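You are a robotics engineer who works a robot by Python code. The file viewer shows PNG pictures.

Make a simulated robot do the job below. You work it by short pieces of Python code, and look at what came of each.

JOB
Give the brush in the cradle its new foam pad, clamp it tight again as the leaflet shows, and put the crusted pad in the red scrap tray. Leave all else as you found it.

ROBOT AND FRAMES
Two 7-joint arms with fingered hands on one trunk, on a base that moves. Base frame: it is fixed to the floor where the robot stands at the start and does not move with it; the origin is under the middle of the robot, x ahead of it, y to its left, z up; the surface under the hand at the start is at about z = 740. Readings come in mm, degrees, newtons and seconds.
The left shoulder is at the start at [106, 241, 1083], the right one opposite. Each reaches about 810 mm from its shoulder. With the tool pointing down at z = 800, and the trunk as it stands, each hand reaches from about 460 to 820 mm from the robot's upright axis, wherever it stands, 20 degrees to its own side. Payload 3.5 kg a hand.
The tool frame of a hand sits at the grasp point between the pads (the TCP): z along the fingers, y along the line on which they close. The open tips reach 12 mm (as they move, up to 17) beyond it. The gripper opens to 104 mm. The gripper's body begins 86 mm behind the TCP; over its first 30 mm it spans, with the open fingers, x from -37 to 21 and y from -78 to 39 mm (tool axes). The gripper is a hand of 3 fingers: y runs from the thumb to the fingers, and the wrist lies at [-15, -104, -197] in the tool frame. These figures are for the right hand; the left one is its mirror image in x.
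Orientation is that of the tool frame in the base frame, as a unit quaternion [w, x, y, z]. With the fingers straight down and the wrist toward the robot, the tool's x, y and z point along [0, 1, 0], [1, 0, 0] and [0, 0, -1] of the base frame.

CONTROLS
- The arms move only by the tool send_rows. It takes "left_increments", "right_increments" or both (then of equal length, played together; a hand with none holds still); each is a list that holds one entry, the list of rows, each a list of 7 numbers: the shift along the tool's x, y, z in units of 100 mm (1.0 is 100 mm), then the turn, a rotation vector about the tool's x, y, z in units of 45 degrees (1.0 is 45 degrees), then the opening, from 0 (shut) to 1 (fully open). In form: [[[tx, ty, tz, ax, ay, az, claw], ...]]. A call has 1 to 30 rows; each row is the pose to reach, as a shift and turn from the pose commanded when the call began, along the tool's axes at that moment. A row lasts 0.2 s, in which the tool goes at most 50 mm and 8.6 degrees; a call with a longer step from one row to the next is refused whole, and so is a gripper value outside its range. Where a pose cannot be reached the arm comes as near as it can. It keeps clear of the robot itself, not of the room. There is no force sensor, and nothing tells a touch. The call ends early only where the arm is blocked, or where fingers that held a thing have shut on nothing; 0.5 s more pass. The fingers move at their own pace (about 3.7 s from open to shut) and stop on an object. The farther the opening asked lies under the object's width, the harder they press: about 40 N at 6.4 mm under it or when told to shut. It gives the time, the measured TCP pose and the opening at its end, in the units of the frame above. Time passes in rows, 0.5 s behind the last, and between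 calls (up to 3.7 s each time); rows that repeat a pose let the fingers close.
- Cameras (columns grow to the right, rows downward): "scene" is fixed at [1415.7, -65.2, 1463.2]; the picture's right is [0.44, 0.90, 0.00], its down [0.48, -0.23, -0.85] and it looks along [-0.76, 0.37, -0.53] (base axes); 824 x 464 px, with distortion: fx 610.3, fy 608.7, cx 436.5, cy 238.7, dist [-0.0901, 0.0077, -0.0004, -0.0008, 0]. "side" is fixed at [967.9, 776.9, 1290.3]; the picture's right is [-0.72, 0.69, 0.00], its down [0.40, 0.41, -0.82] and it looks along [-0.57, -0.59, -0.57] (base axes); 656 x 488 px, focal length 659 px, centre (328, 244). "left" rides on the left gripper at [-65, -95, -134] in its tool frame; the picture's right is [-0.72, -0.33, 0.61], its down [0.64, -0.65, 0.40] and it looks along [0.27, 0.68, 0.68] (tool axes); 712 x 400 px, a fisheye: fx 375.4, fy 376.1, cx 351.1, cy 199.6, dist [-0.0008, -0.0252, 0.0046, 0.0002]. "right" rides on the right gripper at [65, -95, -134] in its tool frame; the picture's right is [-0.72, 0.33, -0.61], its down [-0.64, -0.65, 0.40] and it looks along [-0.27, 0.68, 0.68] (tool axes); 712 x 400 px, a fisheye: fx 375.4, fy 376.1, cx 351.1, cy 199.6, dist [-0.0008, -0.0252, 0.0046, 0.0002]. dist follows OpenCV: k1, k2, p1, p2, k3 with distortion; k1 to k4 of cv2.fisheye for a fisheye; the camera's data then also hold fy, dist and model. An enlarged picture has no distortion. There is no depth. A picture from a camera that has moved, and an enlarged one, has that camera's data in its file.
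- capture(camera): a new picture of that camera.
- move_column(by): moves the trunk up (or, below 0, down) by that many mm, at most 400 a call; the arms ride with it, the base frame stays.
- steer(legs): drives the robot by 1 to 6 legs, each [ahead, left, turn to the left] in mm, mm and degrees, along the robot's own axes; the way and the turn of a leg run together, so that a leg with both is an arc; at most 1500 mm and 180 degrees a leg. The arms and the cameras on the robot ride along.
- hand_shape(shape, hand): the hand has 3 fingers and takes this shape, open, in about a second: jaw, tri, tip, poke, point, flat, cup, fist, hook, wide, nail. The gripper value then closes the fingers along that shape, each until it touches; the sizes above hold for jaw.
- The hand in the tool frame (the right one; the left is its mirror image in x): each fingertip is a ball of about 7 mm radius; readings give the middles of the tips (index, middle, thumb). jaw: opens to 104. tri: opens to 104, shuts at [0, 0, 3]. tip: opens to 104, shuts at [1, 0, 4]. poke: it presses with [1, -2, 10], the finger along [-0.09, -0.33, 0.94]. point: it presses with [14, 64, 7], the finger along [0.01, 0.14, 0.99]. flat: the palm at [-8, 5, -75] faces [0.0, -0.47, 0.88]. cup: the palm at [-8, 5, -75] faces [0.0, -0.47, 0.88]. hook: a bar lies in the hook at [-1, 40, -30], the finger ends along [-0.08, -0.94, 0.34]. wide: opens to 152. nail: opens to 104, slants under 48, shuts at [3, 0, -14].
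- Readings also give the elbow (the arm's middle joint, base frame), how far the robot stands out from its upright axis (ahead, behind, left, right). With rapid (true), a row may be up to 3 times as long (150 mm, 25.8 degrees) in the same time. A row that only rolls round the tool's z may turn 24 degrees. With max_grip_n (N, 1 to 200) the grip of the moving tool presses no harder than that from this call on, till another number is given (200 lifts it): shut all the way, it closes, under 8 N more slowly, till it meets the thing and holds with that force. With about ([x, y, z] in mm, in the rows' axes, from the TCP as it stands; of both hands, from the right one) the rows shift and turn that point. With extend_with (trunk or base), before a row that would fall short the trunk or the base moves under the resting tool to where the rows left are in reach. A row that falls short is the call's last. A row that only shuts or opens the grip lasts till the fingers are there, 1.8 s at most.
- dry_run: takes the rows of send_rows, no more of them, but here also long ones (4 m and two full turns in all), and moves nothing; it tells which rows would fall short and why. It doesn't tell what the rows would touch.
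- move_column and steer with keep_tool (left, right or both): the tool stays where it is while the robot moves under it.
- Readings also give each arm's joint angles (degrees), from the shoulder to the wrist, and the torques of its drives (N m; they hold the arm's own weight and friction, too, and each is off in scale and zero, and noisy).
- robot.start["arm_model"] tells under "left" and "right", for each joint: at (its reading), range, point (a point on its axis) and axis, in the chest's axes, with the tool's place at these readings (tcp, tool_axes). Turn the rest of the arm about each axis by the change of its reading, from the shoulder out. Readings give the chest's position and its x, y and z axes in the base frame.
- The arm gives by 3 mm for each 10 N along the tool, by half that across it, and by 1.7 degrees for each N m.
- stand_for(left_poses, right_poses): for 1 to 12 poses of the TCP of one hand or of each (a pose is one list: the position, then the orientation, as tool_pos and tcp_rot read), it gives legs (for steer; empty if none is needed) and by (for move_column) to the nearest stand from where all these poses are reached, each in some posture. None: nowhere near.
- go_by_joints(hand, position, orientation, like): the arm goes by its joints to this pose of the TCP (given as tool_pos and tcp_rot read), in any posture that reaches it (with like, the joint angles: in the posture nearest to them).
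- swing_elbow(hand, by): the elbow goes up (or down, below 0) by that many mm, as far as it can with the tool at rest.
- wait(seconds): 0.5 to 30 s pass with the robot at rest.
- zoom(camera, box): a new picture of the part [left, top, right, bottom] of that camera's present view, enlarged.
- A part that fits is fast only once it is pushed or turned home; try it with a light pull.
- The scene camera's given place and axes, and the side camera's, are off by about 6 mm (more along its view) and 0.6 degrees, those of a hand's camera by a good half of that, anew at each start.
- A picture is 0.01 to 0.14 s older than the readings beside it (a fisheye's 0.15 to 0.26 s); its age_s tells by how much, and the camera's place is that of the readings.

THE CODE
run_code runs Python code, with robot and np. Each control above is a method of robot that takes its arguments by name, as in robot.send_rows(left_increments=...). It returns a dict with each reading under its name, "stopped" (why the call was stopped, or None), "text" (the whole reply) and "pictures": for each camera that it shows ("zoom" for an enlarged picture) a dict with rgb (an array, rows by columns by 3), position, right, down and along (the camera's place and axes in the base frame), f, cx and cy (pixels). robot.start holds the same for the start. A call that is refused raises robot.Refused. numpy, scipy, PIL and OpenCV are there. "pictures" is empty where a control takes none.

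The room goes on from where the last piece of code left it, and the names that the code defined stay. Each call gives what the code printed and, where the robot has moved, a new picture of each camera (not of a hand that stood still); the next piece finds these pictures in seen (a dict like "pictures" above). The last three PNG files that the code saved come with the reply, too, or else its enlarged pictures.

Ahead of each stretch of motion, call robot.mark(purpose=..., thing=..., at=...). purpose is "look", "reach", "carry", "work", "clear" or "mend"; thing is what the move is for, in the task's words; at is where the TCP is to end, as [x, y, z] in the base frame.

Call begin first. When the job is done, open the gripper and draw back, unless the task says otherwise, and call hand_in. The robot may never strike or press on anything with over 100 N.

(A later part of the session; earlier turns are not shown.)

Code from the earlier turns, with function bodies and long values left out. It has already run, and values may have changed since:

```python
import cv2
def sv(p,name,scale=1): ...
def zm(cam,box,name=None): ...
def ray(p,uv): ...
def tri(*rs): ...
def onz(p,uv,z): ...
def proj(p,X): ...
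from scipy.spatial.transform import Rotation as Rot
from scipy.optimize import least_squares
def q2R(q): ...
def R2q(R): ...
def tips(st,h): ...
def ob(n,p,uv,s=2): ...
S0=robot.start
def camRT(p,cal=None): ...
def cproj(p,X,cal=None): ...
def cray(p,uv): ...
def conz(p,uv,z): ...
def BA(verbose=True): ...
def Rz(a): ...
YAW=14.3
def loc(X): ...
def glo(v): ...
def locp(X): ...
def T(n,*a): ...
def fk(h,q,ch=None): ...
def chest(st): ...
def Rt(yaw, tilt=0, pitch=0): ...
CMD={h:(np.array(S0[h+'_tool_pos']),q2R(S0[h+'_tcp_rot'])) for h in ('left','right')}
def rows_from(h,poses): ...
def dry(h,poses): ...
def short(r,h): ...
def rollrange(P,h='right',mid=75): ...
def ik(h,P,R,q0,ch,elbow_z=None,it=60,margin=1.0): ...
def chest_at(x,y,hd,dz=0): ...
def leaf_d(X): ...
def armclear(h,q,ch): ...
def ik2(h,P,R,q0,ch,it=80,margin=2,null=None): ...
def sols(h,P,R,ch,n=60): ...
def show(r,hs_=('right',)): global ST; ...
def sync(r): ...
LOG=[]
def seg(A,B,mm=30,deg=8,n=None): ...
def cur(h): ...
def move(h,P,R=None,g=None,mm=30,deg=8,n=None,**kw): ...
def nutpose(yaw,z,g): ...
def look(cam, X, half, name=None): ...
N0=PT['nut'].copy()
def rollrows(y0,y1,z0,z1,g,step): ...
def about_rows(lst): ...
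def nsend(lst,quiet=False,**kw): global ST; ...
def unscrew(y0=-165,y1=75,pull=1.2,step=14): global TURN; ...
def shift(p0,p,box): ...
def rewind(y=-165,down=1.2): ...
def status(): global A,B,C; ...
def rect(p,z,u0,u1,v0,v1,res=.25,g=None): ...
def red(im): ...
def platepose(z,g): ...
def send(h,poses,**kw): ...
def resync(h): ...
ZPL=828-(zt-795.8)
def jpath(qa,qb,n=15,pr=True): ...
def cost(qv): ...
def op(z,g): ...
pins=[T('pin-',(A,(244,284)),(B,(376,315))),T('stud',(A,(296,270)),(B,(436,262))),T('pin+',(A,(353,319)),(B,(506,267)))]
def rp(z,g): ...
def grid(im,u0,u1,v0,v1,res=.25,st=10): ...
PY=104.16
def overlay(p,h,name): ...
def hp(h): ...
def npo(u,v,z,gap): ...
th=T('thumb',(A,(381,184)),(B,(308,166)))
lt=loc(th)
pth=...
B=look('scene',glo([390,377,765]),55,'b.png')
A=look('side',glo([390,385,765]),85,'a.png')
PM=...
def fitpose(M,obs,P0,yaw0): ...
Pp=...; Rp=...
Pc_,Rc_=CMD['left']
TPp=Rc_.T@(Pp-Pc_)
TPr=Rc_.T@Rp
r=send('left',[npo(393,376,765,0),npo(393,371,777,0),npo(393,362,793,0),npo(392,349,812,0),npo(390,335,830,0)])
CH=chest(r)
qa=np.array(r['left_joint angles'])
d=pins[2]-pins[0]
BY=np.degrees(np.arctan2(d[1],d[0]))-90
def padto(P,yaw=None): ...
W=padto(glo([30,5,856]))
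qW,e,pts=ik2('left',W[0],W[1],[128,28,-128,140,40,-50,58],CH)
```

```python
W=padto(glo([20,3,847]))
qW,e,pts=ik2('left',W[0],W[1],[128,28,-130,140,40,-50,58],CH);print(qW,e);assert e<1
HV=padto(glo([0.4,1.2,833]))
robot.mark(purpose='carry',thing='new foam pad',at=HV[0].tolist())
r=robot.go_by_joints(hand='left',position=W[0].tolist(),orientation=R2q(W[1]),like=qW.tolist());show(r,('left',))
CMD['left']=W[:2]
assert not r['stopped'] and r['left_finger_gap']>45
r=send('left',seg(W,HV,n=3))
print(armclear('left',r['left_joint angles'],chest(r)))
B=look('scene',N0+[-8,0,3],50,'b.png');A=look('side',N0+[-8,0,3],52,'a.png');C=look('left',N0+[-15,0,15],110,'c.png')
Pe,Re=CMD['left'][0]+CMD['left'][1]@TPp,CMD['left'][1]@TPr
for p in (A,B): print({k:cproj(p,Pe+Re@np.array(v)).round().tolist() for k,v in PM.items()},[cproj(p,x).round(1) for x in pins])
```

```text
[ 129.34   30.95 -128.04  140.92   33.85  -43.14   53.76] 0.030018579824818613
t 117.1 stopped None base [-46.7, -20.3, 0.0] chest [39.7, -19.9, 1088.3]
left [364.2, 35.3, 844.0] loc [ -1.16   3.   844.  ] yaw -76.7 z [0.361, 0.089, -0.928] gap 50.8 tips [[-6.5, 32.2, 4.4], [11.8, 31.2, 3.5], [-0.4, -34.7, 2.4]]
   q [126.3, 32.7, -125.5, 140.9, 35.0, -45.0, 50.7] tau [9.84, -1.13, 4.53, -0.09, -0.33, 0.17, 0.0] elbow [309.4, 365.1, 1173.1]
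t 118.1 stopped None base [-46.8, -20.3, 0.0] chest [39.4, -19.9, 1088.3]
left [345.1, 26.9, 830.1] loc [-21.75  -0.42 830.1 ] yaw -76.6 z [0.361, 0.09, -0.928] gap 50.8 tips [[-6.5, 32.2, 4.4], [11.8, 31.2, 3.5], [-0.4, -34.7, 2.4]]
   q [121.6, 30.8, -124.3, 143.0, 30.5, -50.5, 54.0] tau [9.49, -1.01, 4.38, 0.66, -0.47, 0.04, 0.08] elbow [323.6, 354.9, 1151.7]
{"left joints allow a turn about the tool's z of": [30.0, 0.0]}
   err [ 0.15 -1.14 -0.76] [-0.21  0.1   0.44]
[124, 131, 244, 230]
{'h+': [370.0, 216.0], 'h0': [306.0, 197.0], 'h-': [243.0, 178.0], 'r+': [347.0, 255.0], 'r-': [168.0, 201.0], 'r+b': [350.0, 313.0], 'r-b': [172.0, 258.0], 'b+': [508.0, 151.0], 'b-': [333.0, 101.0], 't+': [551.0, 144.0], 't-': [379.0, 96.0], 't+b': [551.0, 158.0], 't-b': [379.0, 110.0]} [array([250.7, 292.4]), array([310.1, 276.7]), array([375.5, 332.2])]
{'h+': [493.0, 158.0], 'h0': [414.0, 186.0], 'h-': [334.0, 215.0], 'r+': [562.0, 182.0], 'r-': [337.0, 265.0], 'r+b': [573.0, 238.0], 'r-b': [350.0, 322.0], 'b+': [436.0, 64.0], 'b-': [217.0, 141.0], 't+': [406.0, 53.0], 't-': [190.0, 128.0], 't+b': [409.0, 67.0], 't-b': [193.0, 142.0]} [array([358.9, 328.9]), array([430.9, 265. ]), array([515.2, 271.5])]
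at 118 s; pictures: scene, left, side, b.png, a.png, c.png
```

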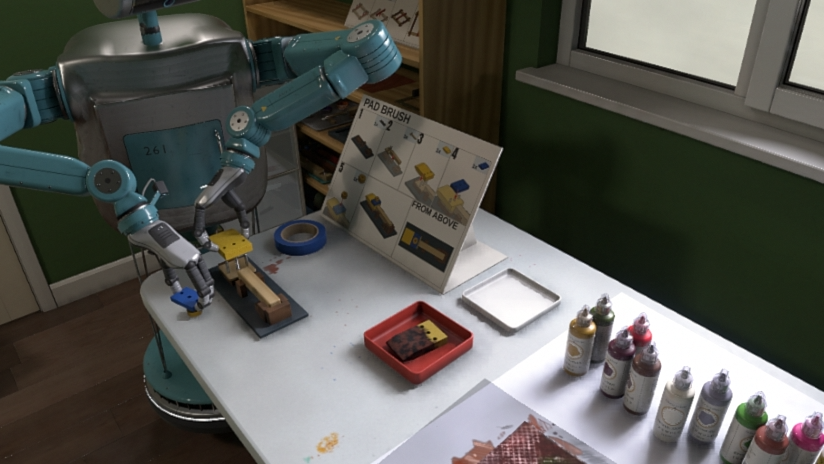

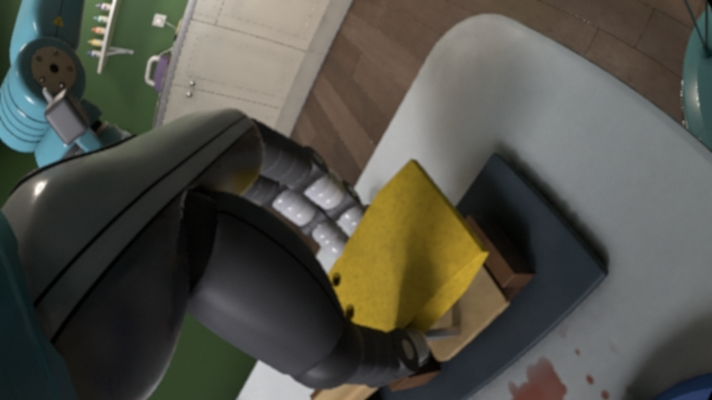

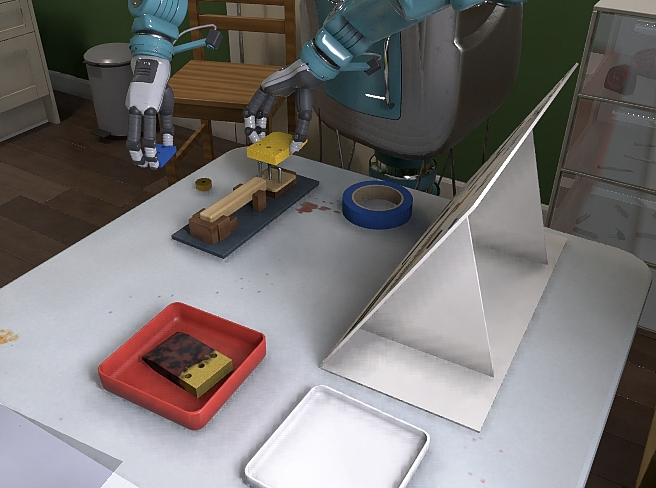

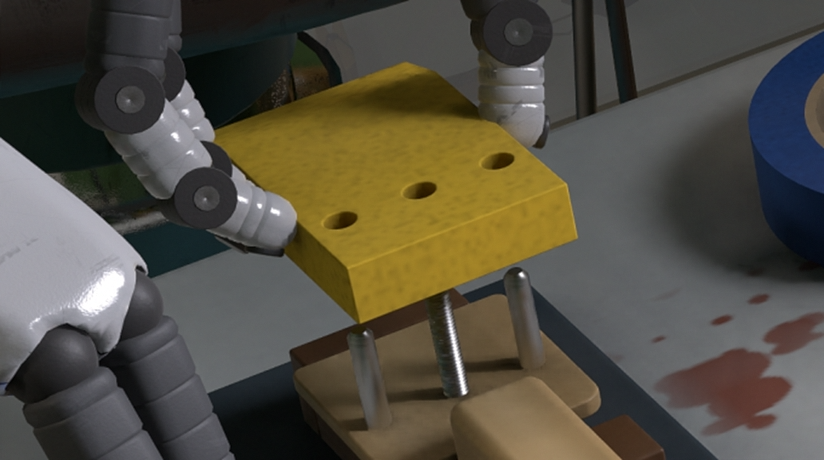

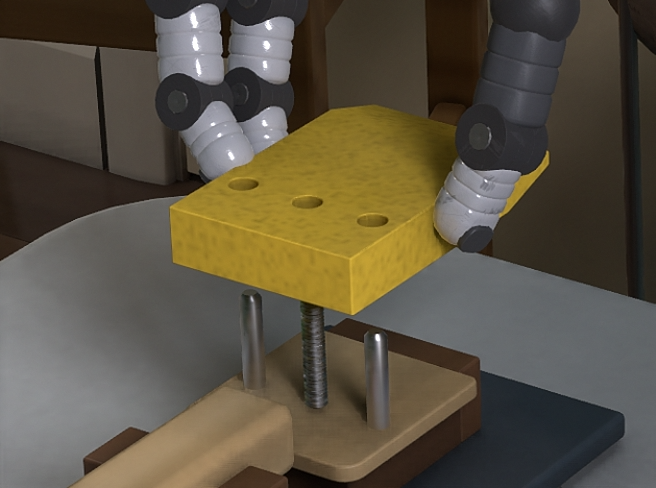

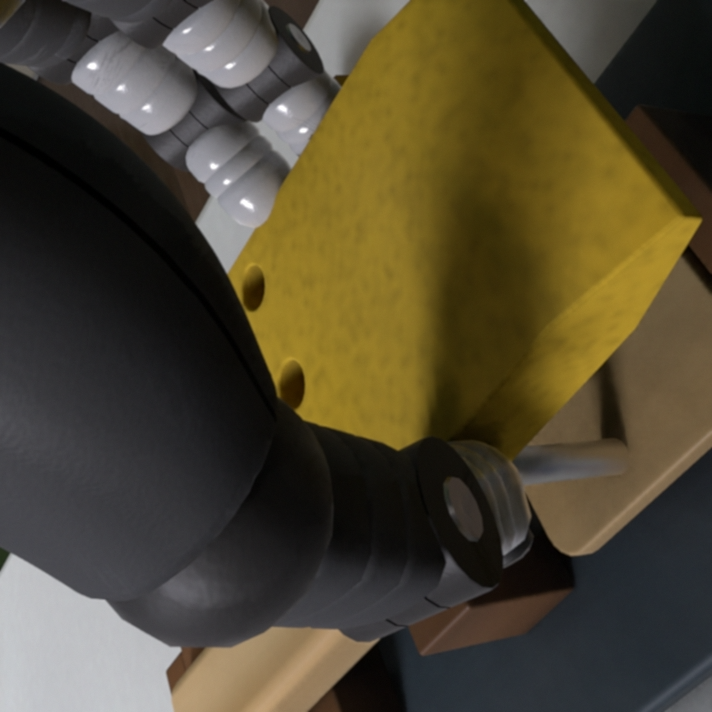

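```python
obs=[(A,'h+',(372,220)),(A,'h0',(307,202)),(A,'h-',(243,184)),(A,'r+',(350,258)),(A,'r-',(170,207)),(A,'r+b',(352,315)),(A,'r-b',(173,263)),(A,'b-',(331,110)),(A,'t-',(376,104)),(A,'t+',(548,151)),
(B,'h+',(497,160.5)),(B,'h0',(419,190)),(B,'h-',(339,220)),(B,'r+',(568,183)),(B,'r-',(346,268)),(B,'r+b',(578,238)),(B,'r-b',(358,325)),(B,'t+',(405,62)),(B,'b+',(436,72))]
Pq,Rq=fitpose(PM,obs,Pe,BY)
pm=T('pin-',(A,(250.5,292)),(B,(358.5,329)));pp=T('pin+',(A,(375.5,331.5)),(B,(515,271)))
print('hole bottom',loc(Pq+Rq@[0,0,-16]))
```

```text
pos [366.51  34.76 831.95] loc [  0.94   1.91 831.95] rot [ 0.17 -1.02  1.09] res [ 0.1  0.1 -0.  -0.1 -0.1  0.1  1.   0.  -1.3 -0.8  1.3  1.5 -0.5  0.9 -0.7 -0.2 -1.3  1.1  0.9  0.   0.  -0.  -0.1 -0.1  0.2 -0.  -0.9 -0.6 -1.4
 -0.4  0.3  0.8 -0.2 -0.1  0.3 -0.3  0.7 -1.2]
pin- [370.56  14.45 800.57] [ -0.15 -18.77 800.57] [0.0, 0.0]
pin+ [361.53  53.32 800.32] [  0.7   21.12 800.32] [0.0, 0.0]
hole bottom [  1.23   1.95 815.95]
at 118 s; pictures: none, as the robot has not moved
```

```python
Pc_,Rc_=CMD['left'];Rq2=Rq@Rot.from_euler('y',0.3,degrees=True).as_matrix();TPp=Rc_.T@(Pq-Pc_);TPr=Rc_.T@Rq2
pth=[padto(glo([0.35,1.2,z])) for z in (829.5,827,823,819)]
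robot.mark(purpose='carry',thing='new foam pad',at=padto(glo([0.35,1.2,790]))[0].tolist())
r=send('left',pth)
A0,B0_=A,B
B=look('scene',N0+[-8,0,3],50,'b.png');A=look('side',N0+[-8,0,3],52,'a.png')
def track(p0,p,uv,guess,w=20,h=13,s=14):
    x,y=int(round(uv[0])),int(round(uv[1]));t=p0['rgb'][y-h:y+h+1,x-w:x+w+1]
    gx,gy=int(round(guess[0])),int(round(guess[1]));im=p['rgb'][gy-h-s:gy+h+s+1,gx-w-s:gx+w+s+1]
    m=cv2.matchTemplate(im,t,cv2.TM_CCOEFF_NORMED);_,v,_,(a,b)=cv2.minMaxLoc(m)
    return (gx-s+a+uv[0]-x,gy-s+b+uv[1]-y),v
def refit(Pexp):
    o=[]
    for p0,k,uv in obs:
        if k[0] not in 'h' and k not in('r+','r-'): continue
        p=A if p0 is A0 else B
        u,v=track(p0,p,uv,cproj(p,Pexp+Rz(BY)@np.array(PM[k])))
        if v>.85: o.append((p,k,u))
    print([k for _,k,_ in o]);return fitpose(PM,o,Pexp,BY)
refit(glo([0.35,1.2,819]))
for p in (A,B): print([cproj(p,x).round(1) for x in pins])
```

```text
t 119.3 stopped None base [-46.8, -20.3, 0.0] chest [39.4, -19.8, 1088.3]
left [344.8, 28.7, 817.3] loc [-21.59   1.4  817.3 ] yaw -78.3 z [0.354, 0.076, -0.932] gap 50.8 tips [[-6.5, 32.2, 4.4], [11.8, 31.2, 3.5], [-0.4, -34.7, 2.4]]
   q [119.4, 31.4, -125.4, 141.7, 28.3, -48.4, 52.5] tau [9.21, -1.06, 4.66, 0.99, -0.41, 0.0, 0.11] elbow [322.4, 358.7, 1138.6]
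{"left joints allow a turn about the tool's z of": [30.0, 0.0]}
   err [ 0.39  1.08 -0.89] [-0.1   0.05 -0.15]
['h+', 'h0', 'h-', 'r+', 'h+', 'h0', 'h-', 'r+', 'r-']
pos [366.57  34.6  818.94] loc [  0.96   1.74 818.94] rot [ 0.3  -0.29 -0.28] res [-0.5  0.2 -0.1  0.3 -0.6  0.7  0.6  0.4  0.2 -0.7 -0.3 -0.1  0.8 -0.5 -0.4 -0.1 -0.8 -0.1]
[array([250.7, 292.4]), array([310.1, 276.7]), array([375.5, 332.2])]
[array([358.9, 328.9]), array([430.9, 265. ]), array([515.2, 271.5])]
at 119 s; pictures: scene, left, side, b.png, a.png
```

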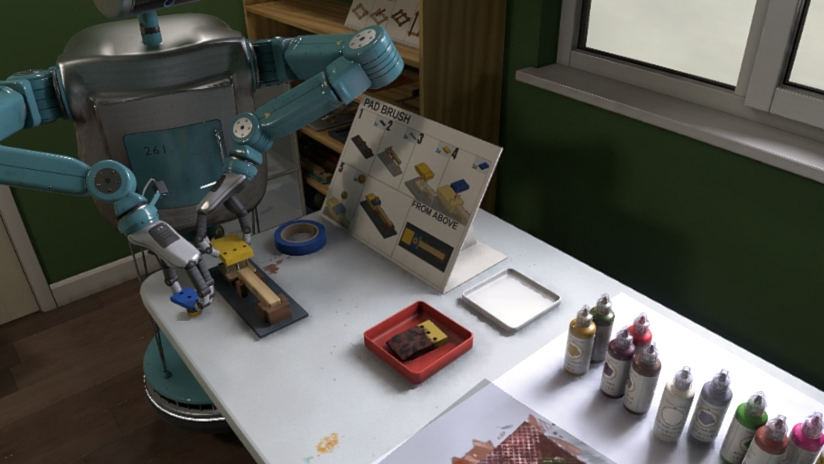

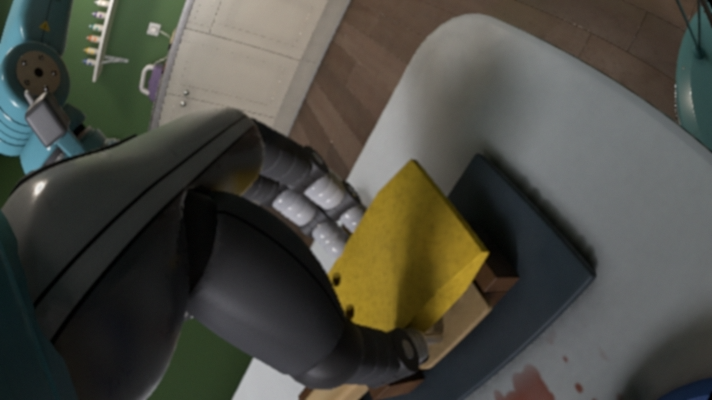

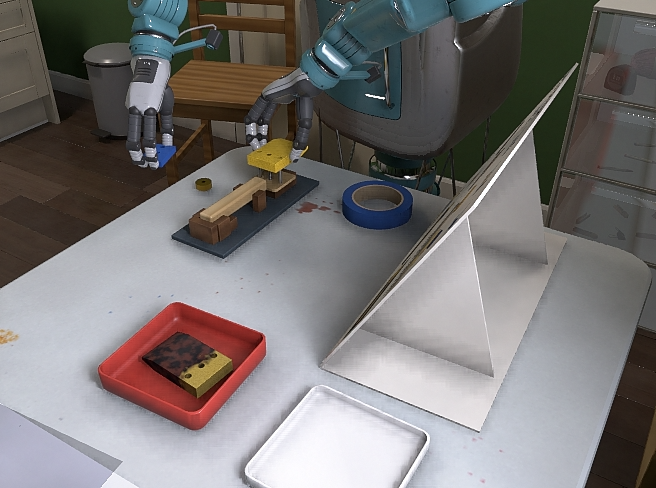

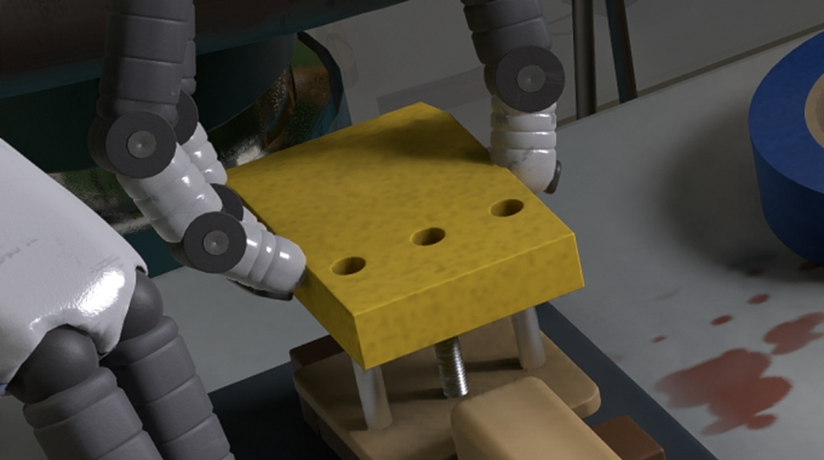

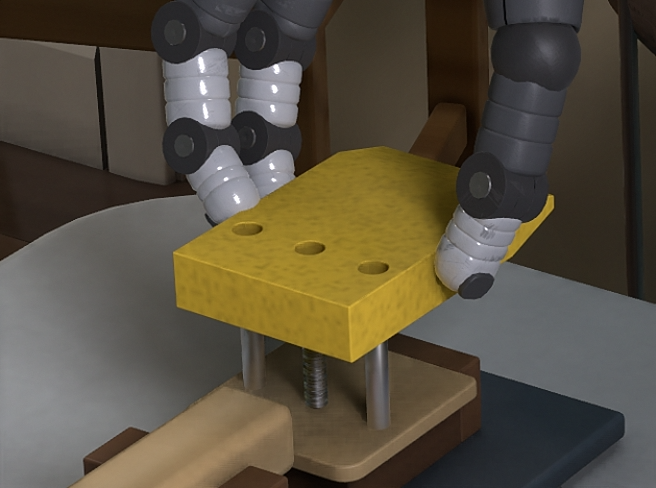

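```python
pth=[padto(glo([-0.25,0.75,z]),BY+.2) for z in (817.5,815,812,807,802,797,793,790.8,789.8)]
r=send('left',pth)
print(armclear('left',r['left_joint angles'],chest(r)))
B=look('scene',N0+[-8,0,-18],50,'b.png');A=look('side',N0+[-8,0,-18],52,'a.png')
for p in (A,B): print([cproj(p,x).round(1) for x in pins],{k:cproj(p,glo([.35,1.2,789.8])+Rz(BY)@np.array(PM[k])).round().tolist() for k in ('r+','r-','r+b','r-b')})
```

```text
t 121.5 stopped None base [-46.8, -20.3, 0.0] chest [39.5, -19.8, 1088.4]
left [342.5, 26.9, 790.3] loc [-24.26   0.22 790.3 ] yaw -77.8 z [0.352, 0.077, -0.933] gap 50.8 tips [[-6.5, 32.2, 4.4], [11.8, 31.2, 3.5], [-0.7, -35.1, 2.6]]
   q [114.1, 30.2, -127.2, 139.8, 21.9, -50.1, 54.5] tau [9.52, -1.0, 4.31, 1.14, -0.53, -0.02, 0.08] elbow [329.8, 351.9, 1114.3]
{"left joints allow a turn about the tool's z of": [40.0, -40.0]}
   err [-1.47 -0.06  1.31] [-0.2   0.13  0.12]
[102, 105, 224, 209]
[array([250.7, 217.3]), array([310.1, 201.6]), array([375.5, 257.1])] {'r+': [355.0, 334.0], 'r-': [179.0, 278.0], 'r+b': [358.0, 389.0], 'r-b': [183.0, 332.0]}
[array([343. , 255.4]), array([415. , 191.5]), array([499.3, 198. ])] {'r+': [575.0, 258.0], 'r-': [355.0, 343.0], 'r+b': [585.0, 312.0], 'r-b': [367.0, 398.0]}
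at 121 s; pictures: scene, left, side, b.png, a.png
```

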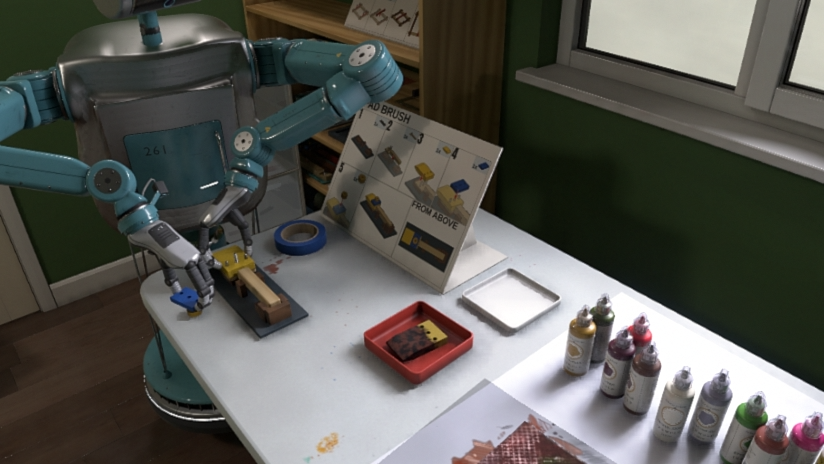

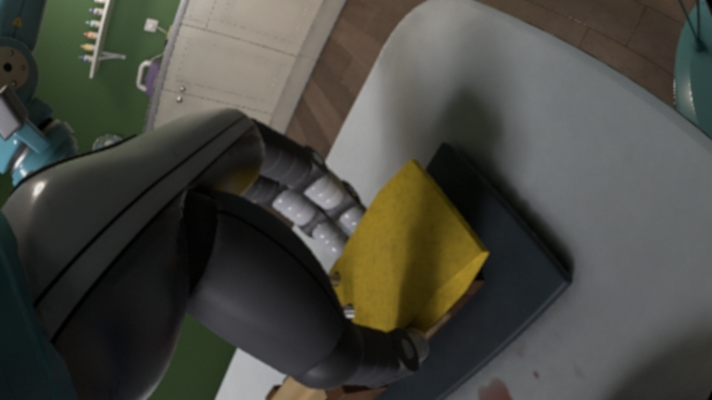

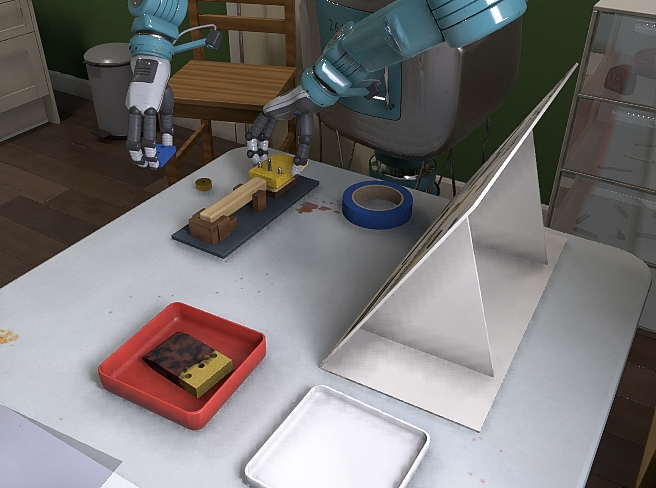

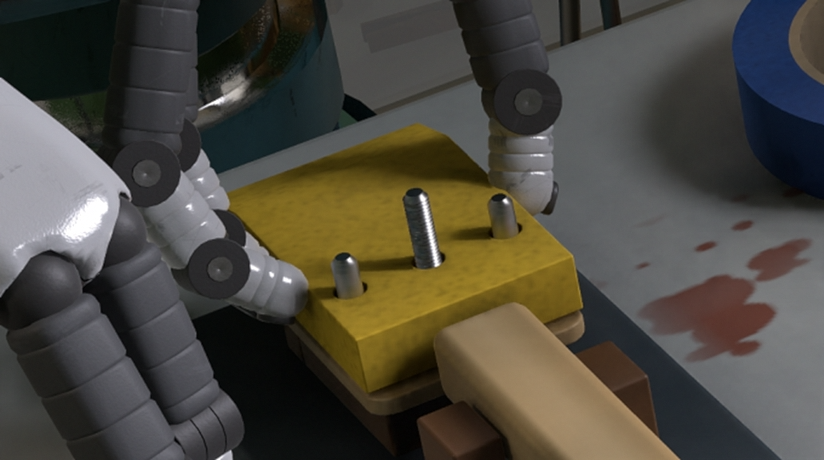

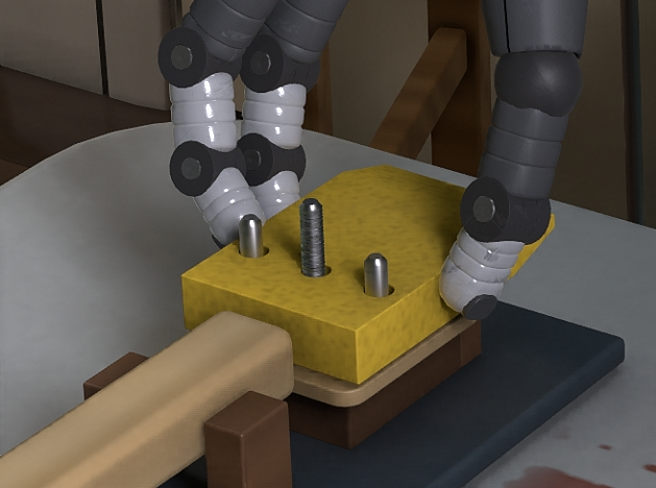

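```python
w=padto(glo([0,0.9,787.8]),BY+.2)
robot.mark(purpose='work',thing='new foam pad',at=w[0].tolist())
r=send('left',[w])
B=look('scene',N0+[-8,0,-18],50,'b.png');A=look('side',N0+[-8,0,-18],52,'a.png')
CH=chest(r);qa=np.array(r['left_joint angles'])
# where the right arm sweeps during the nut strokes, and a resting place for the left hand
RS=[]
for l in LOG:
    if l[0]=='right' and np.linalg.norm(l[1][0][:2]-N0[:2])<10:
        P,R,pts,_=fk('right',l[3],CH);RS+=[pts[5],pts[4],P+R@[65,-95,-134]]
for a in range(-180,90,10): RS+=[N0+Rt(a)@[-15,-104,-197],N0+Rt(a)@[65,-95,-134]]
RS=np.array(RS)
def los(X,cam):
    o=np.array(S0['pictures'][cam]['position']);d=(N0-o)/np.linalg.norm(N0-o);return np.linalg.norm(np.cross(X-o,d))
for PL_,yw in (([230,270,930],-30),([120,290,980],-45),([60,300,1000],-45),([36,324,1050],-27)):
    q,e,pts=ik2('left',glo(PL_),Rt(YAW+yw),[135,60,-105,115,90,-55,30],CH);P,R,pts,_=fk('left',q,CH)
    L=[P+R@v for v in ([0,50,0],[0,-50,0],[0,0,-90],[-65,-95,-134],[15,-104,-197])]+[pts[3],pts[4]]
    print(PL_,q,round(e,1),armclear('left',q,CH),'to right',round(min(np.linalg.norm(RS-x,axis=1).min() for x in L)),'los',round(min(los(x,'side') for x in L)))
```

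```text
t 121.8 stopped None base [-46.8, -20.3, 0.0] chest [39.4, -19.8, 1088.5]
left [344.0, 26.2, 787.7] loc [-22.98  -0.82 787.7 ] yaw -77.8 z [0.352, 0.077, -0.933] gap 50.8 tips [[-6.5, 32.2, 4.4], [11.8, 31.2, 3.5], [-0.8, -34.7, 2.8]]
   q [113.8, 30.2, -127.2, 139.7, 21.6, -50.2, 54.4] tau [8.95, -0.78, 3.66, 0.96, -0.3, 0.01, 0.04] elbow [327.5, 354.4, 1112.6]
{"left joints allow a turn about the tool's z of": [40.0, -40.0]}
   err [-0.17 -0.97  0.71] [-0.2   0.13  0.12]
[230, 270, 930] [ 128.78   72.81 -111.96  102.51   88.05  -54.34   15.61] 0.0 [57, 76, 85, 147] to right 187 los 67
[120, 290, 980] [ 138.72   89.86 -105.68  119.48   99.53  -69.51    0.33] 0.0 [57, 90, 89, 133] to right 182 los 114
[60, 300, 1000] [ 144.83   98.52 -101.24  129.34  102.51  -79.11    3.87] 0.0 [61, 87, 93, 142] to right 174 los 167
[36, 324, 1050] [154.85  98.61 -95.38 132.13 100.81 -93.88  24.4 ] 0.0 [61, 99, 120, 190] to right 211 los 219
at 122 s; pictures: scene, side, b.png, a.png
```

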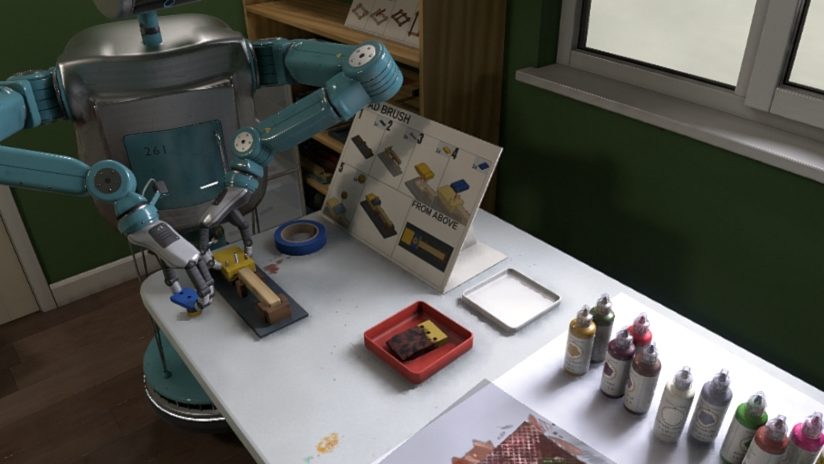

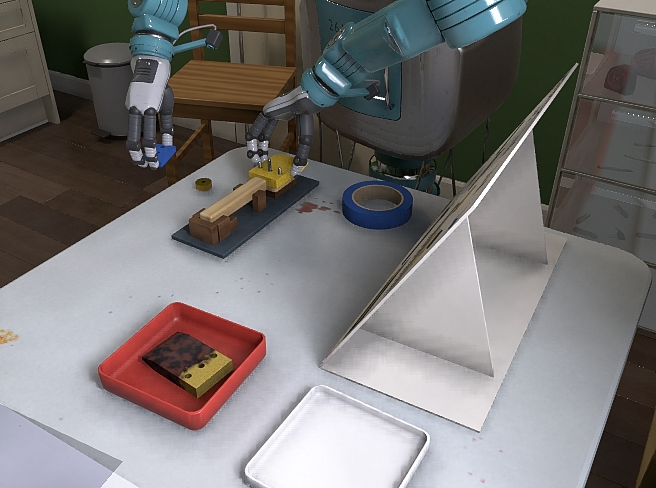

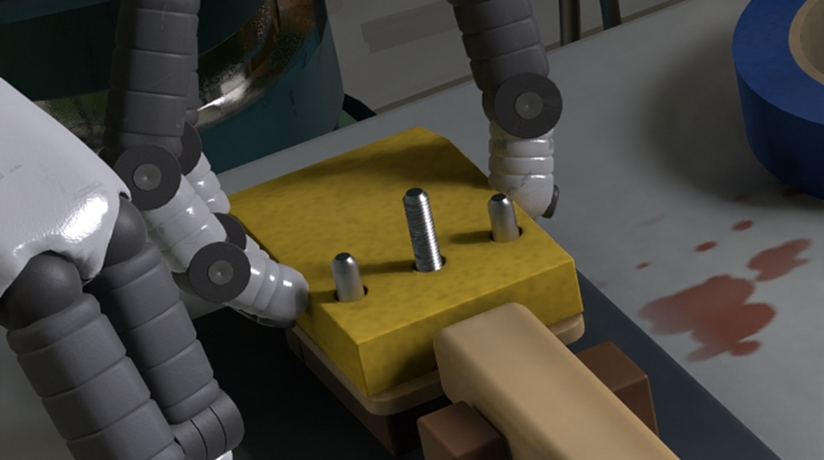

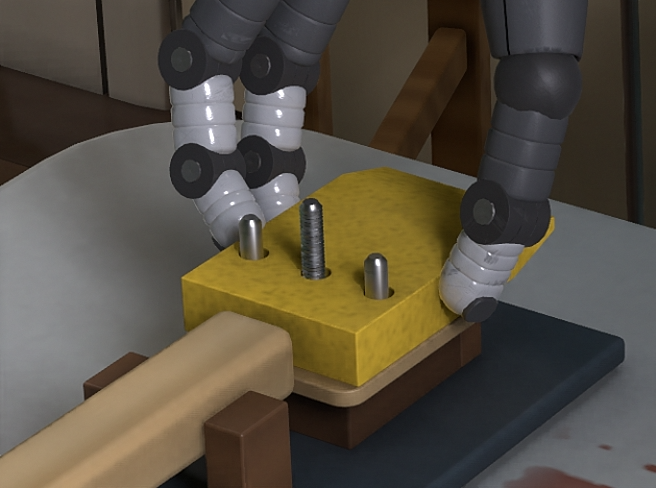

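```python
g=76/104;P0,Rr,_=cur('left');ux=Rz(YAW)[:,0]
PRest=glo([50,305,1030]);RRest=Rt(YAW-35)
robot.mark(purpose='clear',thing='new foam pad',at=PRest.tolist())
r=send('left',[(P0,Rr,g),(P0+[0,0,10],Rr,g),(P0+ux*5+[0,0,30],Rr,g),(P0+ux*10+[0,0,52],Rr@Rot.from_euler('y',-3,degrees=True).as_matrix(),g)])
CH=chest(r);qa=np.array(r['left_joint angles'])
qE,e,pts=ik2('left',PRest,RRest,[150,90,-100,128,100,-80,15],CH);print(qE,e)
c=jpath(qa,qE,10);assert e<1 and min(c)>40
r=robot.go_by_joints(hand='left',position=PRest.tolist(),orientation=R2q(RRest),like=qE.tolist());show(r,('left','right'))
CMD['left']=(PRest,RRest)
B=look('scene',N0+[-8,0,-18],50,'b.png');A=look('side',N0+[-8,0,-18],52,'a.png')
C=look('right',CMD['right'][0],100,'c.png')
for p in (A,B): print([cproj(p,x).round(1) for x in pins])
```

```text
t 124.1 stopped None base [-46.8, -20.3, 0.0] chest [39.5, -19.6, 1088.4]
left [353.8, 28.8, 840.1] loc [-12.85  -0.73 840.1 ] yaw -77.6 z [0.304, 0.071, -0.95] gap 76.1 tips [[-5.9, 45.0, 4.2], [10.8, 45.1, 3.8], [-0.3, -45.9, 2.9]]
   q [126.0, 32.7, -125.3, 140.0, 38.3, -41.5, 49.3] tau [9.65, -0.65, 4.51, 0.3, -0.36, 0.15, 0.06] elbow [308.4, 365.6, 1166.7]
{"left joints allow a turn about the tool's z of": [20.0, -10.0]}
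   err [-0.06 -0.84  1.11] [-0.02  0.09  0.31]
[151.05  97.45 -98.93 131.41 100.92 -86.29  17.25] 0.015792422501455128
0.0 [354.  29. 840.] [ 0.3   0.07 -0.95] el [  30.  335. 1168.] wr [ 286.  121. 1032.] [126, 141, 250, 236, 226]
0.11 [394.  65. 869.] [ 0.33  0.13 -0.93] el [  15.  371. 1173.] wr [ 303.  141. 1059.] [116, 130, 249, 243, 217]
0.22 [422. 106. 899.] [ 0.33  0.19 -0.93] el [  -2.  405. 1175.] wr [ 315.  164. 1086.] [105, 122, 245, 245, 204]
0.33 [438. 149. 927.] [ 0.3   0.24 -0.93] el [ -24.  437. 1172.] wr [ 322.  191. 1114.] [95, 116, 236, 243, 186]
0.44 [442. 192. 953.] [ 0.25  0.26 -0.93] el [ -47.  467. 1165.] wr [ 323.  221. 1141.] [86, 112, 224, 237, 166]
0.56 [435. 232. 976.] [ 0.19  0.25 -0.95] el [ -73.  493. 1154.] wr [ 319.  253. 1166.] [78, 108, 202, 227, 145]
0.67 [420. 268. 994.] [ 0.13  0.22 -0.97] el [-100.  515. 1139.] wr [ 309.  287. 1188.] [70, 105, 177, 213, 124]
0.78 [ 398.  298. 1009.] [ 0.08  0.16 -0.98] el [-127.  532. 1120.] wr [ 294.  322. 1206.] [64, 102, 151, 198, 104]
0.89 [ 370.  322. 1021.] [ 0.03  0.09 -1.  ] el [-154.  545. 1098.] wr [ 273.  357. 1219.] [61, 99, 130, 185, 85]
1.0 [ 339.  341. 1030.] [-0.  0. -1.] el [-180.  553. 1072.] wr [ 247.  392. 1227.] [60, 94, 113, 175, 67]
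t 126.7 stopped None base [-46.8, -20.3, 0.0] chest [39.9, -19.1, 1087.7]
left [340.4, 341.3, 1030.3] loc [  51.36  305.4  1030.3 ] yaw -20.8 z [0.004, -0.002, -1.0] gap 76.1 tips [[-5.9, 45.0, 4.2], [10.8, 45.1, 3.8], [-0.3, -45.9, 2.9]]
   q [146.2, 97.5, -94.0, 131.4, 101.5, -85.7, 17.0] tau [3.63, -7.14, 4.44, -1.48, -0.03, 0.49, 0.12] elbow [50.8, 522.5, 1073.4]
right [503.6, -65.5, 835.0] loc [ 109.02 -129.1   835.  ] yaw 35.1 z [0.0, 0.0, -1.0] gap 50.4 tips [[5.5, 31.5, 3.5], [-10.8, 31.8, 4.4], [0.9, -34.9, 2.7]]
   q [111.9, 30.4, -109.2, 107.1, -119.2, 48.1, -123.9] tau [13.19, -0.57, 6.36, -0.14, -0.25, -0.25, -0.06] elbow [331.0, -388.6, 1108.0]
[array([250.7, 217.3]), array([310.1, 201.6]), array([375.5, 257.1])]
[array([343. , 255.4]), array([415. , 191.5]), array([499.3, 198. ])]
at 127 s; pictures: scene, left, side, b.png, a.png, c.png
```

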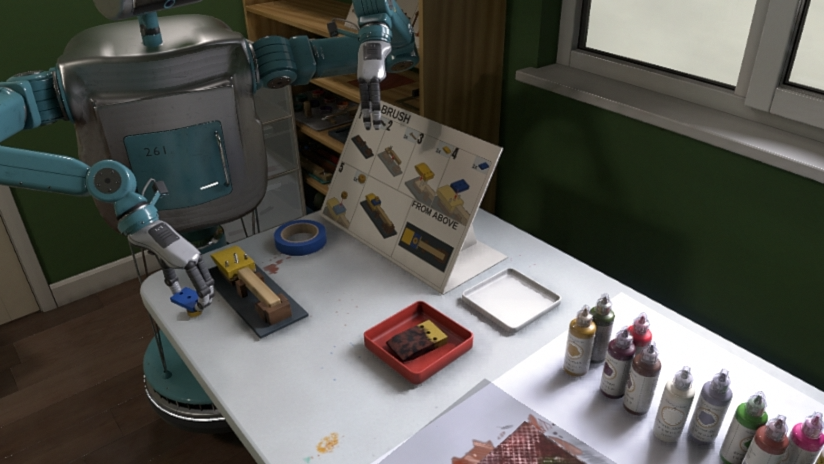

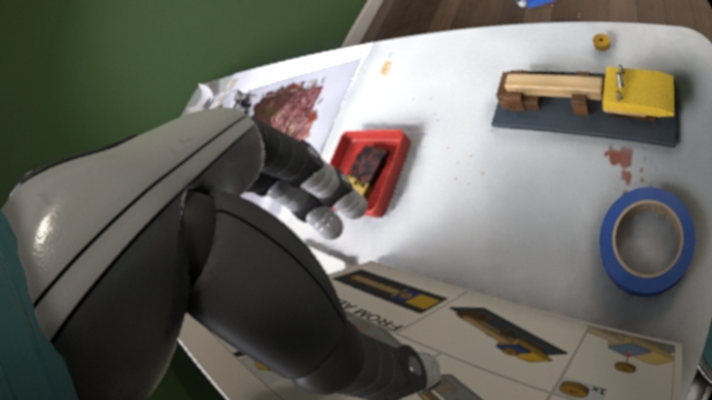

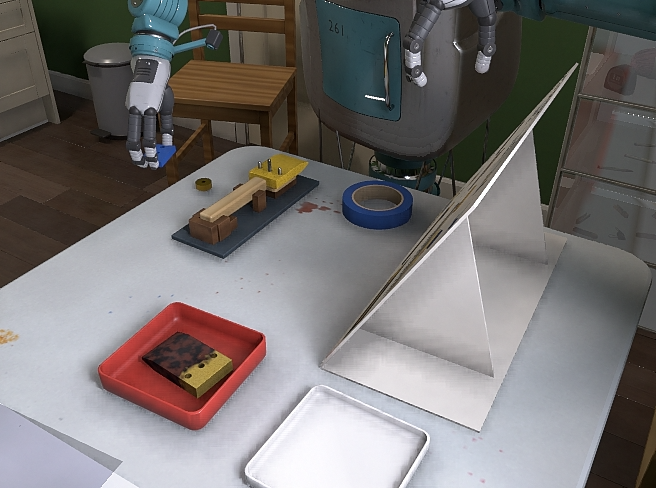

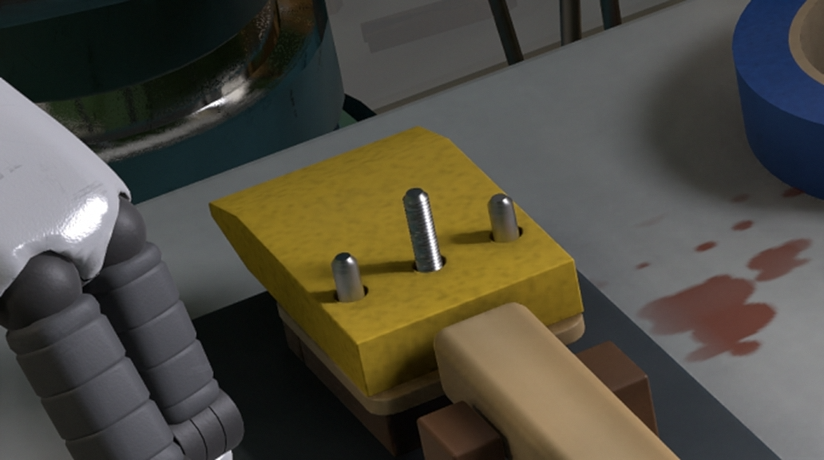

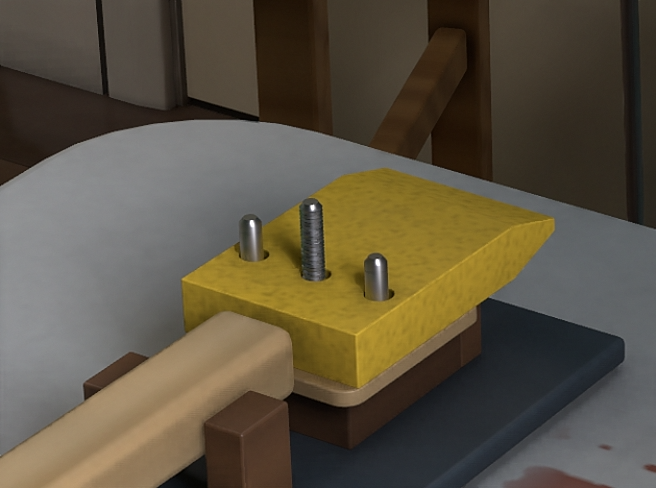

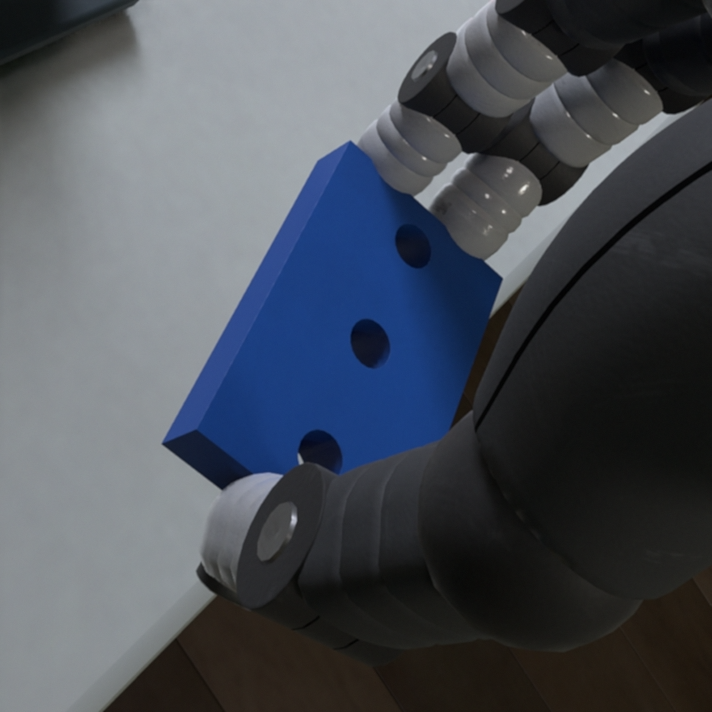

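```python
RP=Rt(YAW-90+0.1);PLC=glo([0.25+0.47,0.4-0.7,0])
pth=seg(cur('right'),platepose(840,0),mm=25,deg=8.4)+[platepose(832,0),platepose(827,0)]
robot.mark(purpose='carry',thing='blue clamp plate',at=platepose(ZPL,0)[0].tolist())
r=send('right',pth)
B=look('scene',N0+[0,0,0],45,'b.png');A=look('side',N0+[0,0,0],45,'a.png')
LM={'h+':(0,20,0),'h0':(0,0,0),'h-':(0,-20,0),'++':(18,28,0),'+-':(18,-28,0),'-+':(-18,28,0),'--':(-18,-28,0),'++b':(18,28,-9),'+-b':(18,-28,-9)}
for p in (A,B): print({k:cproj(p,glo([.35,1.2,824.4])+Rz(BY)@np.array(v)).round().tolist() for k,v in LM.items()},[cproj(p,x).round(1) for x in pins])
```

```text
t 130.3 stopped None base [-46.8, -20.3, 0.0] chest [39.8, -19.1, 1088.0]
right [368.1, 33.5, 826.6] loc [  2.17   0.3  826.6 ] yaw -75.2 z [0.002, -0.004, -1.0] gap 50.4 tips [[5.5, 31.5, 3.5], [-10.8, 31.8, 4.4], [0.3, -33.3, 3.4]]
   q [105.8, -17.6, -102.9, 81.5, -90.5, 113.9, -6.7] tau [10.88, 0.42, 5.28, 0.5, -0.15, 0.68, -0.03] elbow [336.4, -143.0, 1083.7]
{"right joints allow a turn about the tool's z of": [190.0, -150.0]}
   err [-0.68  0.44 -0.4 ] [-0.21 -0.14  0.42]
{'h+': [408.0, 221.0], 'h0': [333.0, 199.0], 'h-': [260.0, 177.0], '++': [389.0, 263.0], '+-': [181.0, 200.0], '-+': [486.0, 199.0], '--': [280.0, 139.0], '++b': [390.0, 300.0], '+-b': [183.0, 237.0]} [array([267. , 274.8]), array([336.2, 256.5]), array([412.4, 321.2])]
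{'h+': [499.0, 151.0], 'h0': [412.0, 183.0], 'h-': [323.0, 216.0], '++': [570.0, 173.0], '+-': [322.0, 265.0], '-+': [498.0, 105.0], '--': [253.0, 193.0], '++b': [577.0, 208.0], '+-b': [330.0, 301.0]} [array([343.5, 307.8]), array([423.3, 236.9]), array([516.8, 244.1])]
at 130 s; pictures: scene, right, side, b.png, a.png
```

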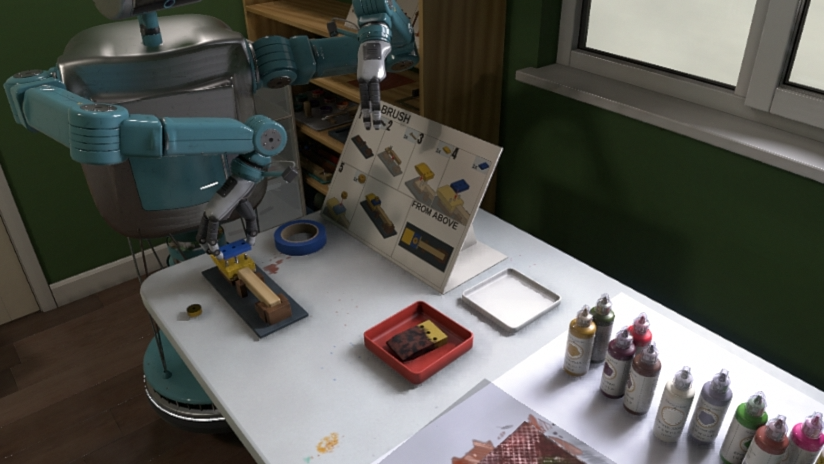

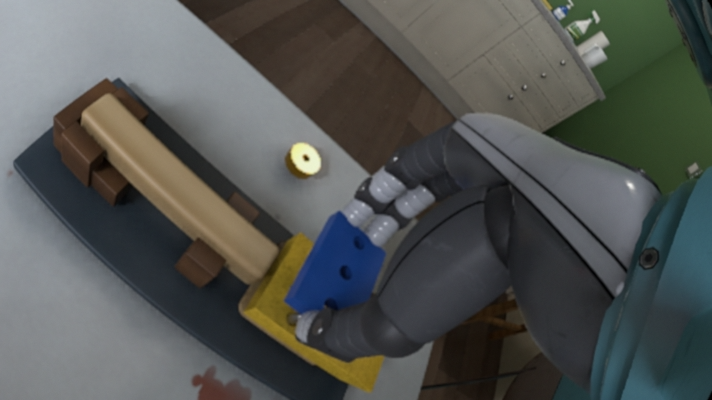

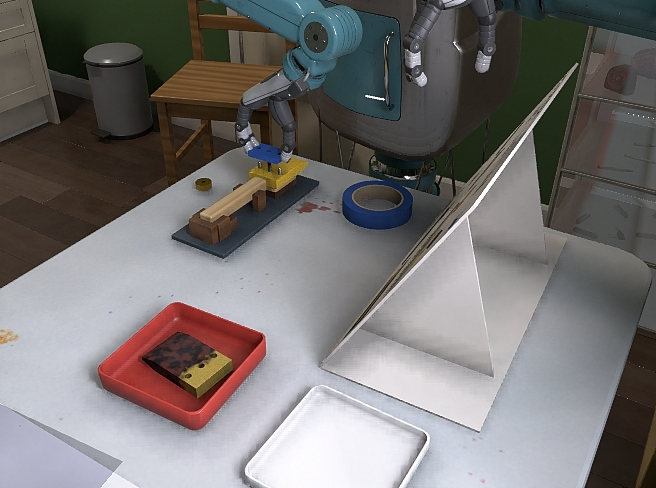

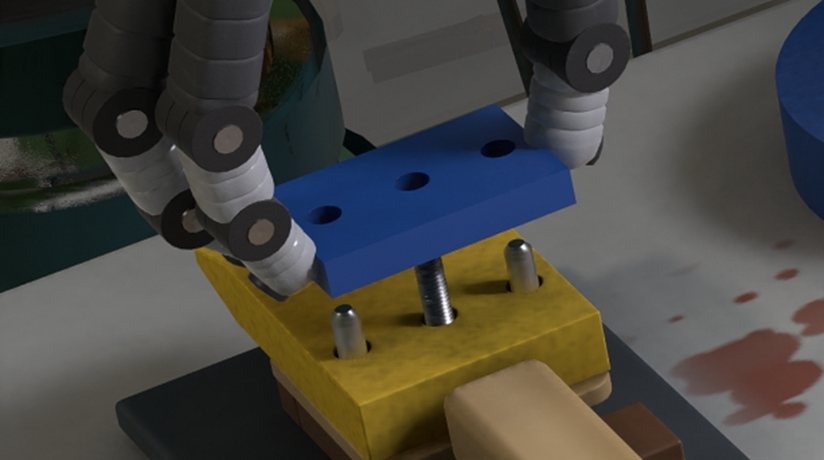

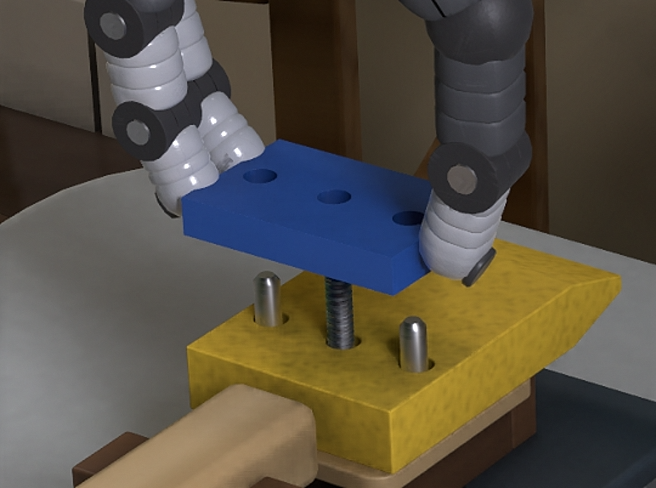

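```python
Pl,Rl=fitpose(LM,[(A,'h+',(408,218)),(A,'h0',(334,197)),(A,'h-',(260,176)),(A,'++',(390,259)),(A,'+-',(182,198)),(A,'--',(279,139)),(A,'++b',(391,296)),(A,'+-b',(184,235)),
(B,'h+',(498,148)),(B,'h0',(412,181)),(B,'h-',(324,214)),(B,'+-',(325,262)),(B,'-+',(495,104)),(B,'++b',(576,203)),(B,'+-b',(332,297))],glo([.35,1.2,824.4]),BY)
dl=np.array([.35,1.2])-loc(Pl+Rl@[0,0,-5])[:2];print(dl);assert np.abs(dl).max()<1
PLC=PLC+Rz(YAW)@[dl[0],dl[1],0]
zs=827-(Pl[2]-799.0)
r=send('right',[platepose(z,0) for z in (824,821,817,814,811,807,804,zs+1,zs-0.8)])
B=look('scene',N0+[0,0,-10],45,'b.png');A=look('side',N0+[0,0,-10],45,'a.png')
for p in (A,B): print({k:cproj(p,glo([.35,1.2,798.7])+Rz(BY)@np.array(v)).round().tolist() for k,v in LM.items()},[cproj(p,x).round(1) for x in pins])
```

```text
pos [366.04  34.02 824.91] loc [  0.3    1.31 824.91] rot [ 0.22 -1.11  0.75] res [ 0.9  0.5 -0.3  0.1 -0.3  0.1  0.9 -0.8 -1.3 -0.6  0.1 -0.1  1.4  0.3 -0.9 -0.1  0.4  0.2 -0.2 -0.1 -0.5  0.2 -1.5  0.2  1.  -0.7  1.1  0.1 -0.2
  0.9]
[-0.05 -0.13]
t 132.5 stopped None base [-46.8, -20.3, 0.0] chest [39.5, -20.6, 1088.9]
right [368.1, 32.8, 799.0] loc [  2.    -0.38 799.  ] yaw -75.5 z [0.002, -0.002, -1.0] gap 50.5 tips [[5.5, 31.5, 3.5], [-10.8, 31.8, 4.4], [1.7, -34.0, 3.4]]
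   q [99.5, -17.5, -102.8, 79.7, -96.5, 114.9, -7.0] tau [10.37, -1.27, 4.81, 0.15, -0.11, 0.55, -0.06] elbow [335.7, -140.3, 1057.4]
{"right joints allow a turn about the tool's z of": [190.0, -170.0]}
   err [-0.66 -0.12 -1.29] [-0.1  -0.13  0.08]
{'h+': [413.0, 287.0], 'h0': [339.0, 264.0], 'h-': [267.0, 242.0], '++': [394.0, 329.0], '+-': [188.0, 265.0], '-+': [490.0, 264.0], '--': [287.0, 202.0], '++b': [396.0, 366.0], '+-b': [191.0, 301.0]} [array([267. , 234.8]), array([336.2, 216.4]), array([412.4, 281.2])]
{'h+': [509.0, 214.0], 'h0': [423.0, 246.0], 'h-': [336.0, 279.0], '++': [580.0, 236.0], '+-': [335.0, 329.0], '-+': [508.0, 167.0], '--': [266.0, 256.0], '++b': [586.0, 270.0], '+-b': [343.0, 364.0]} [array([334.8, 271.9]), array([414.5, 201.1]), array([507.8, 208.3])]
at 132 s; pictures: scene, right, side, b.png, a.png
```

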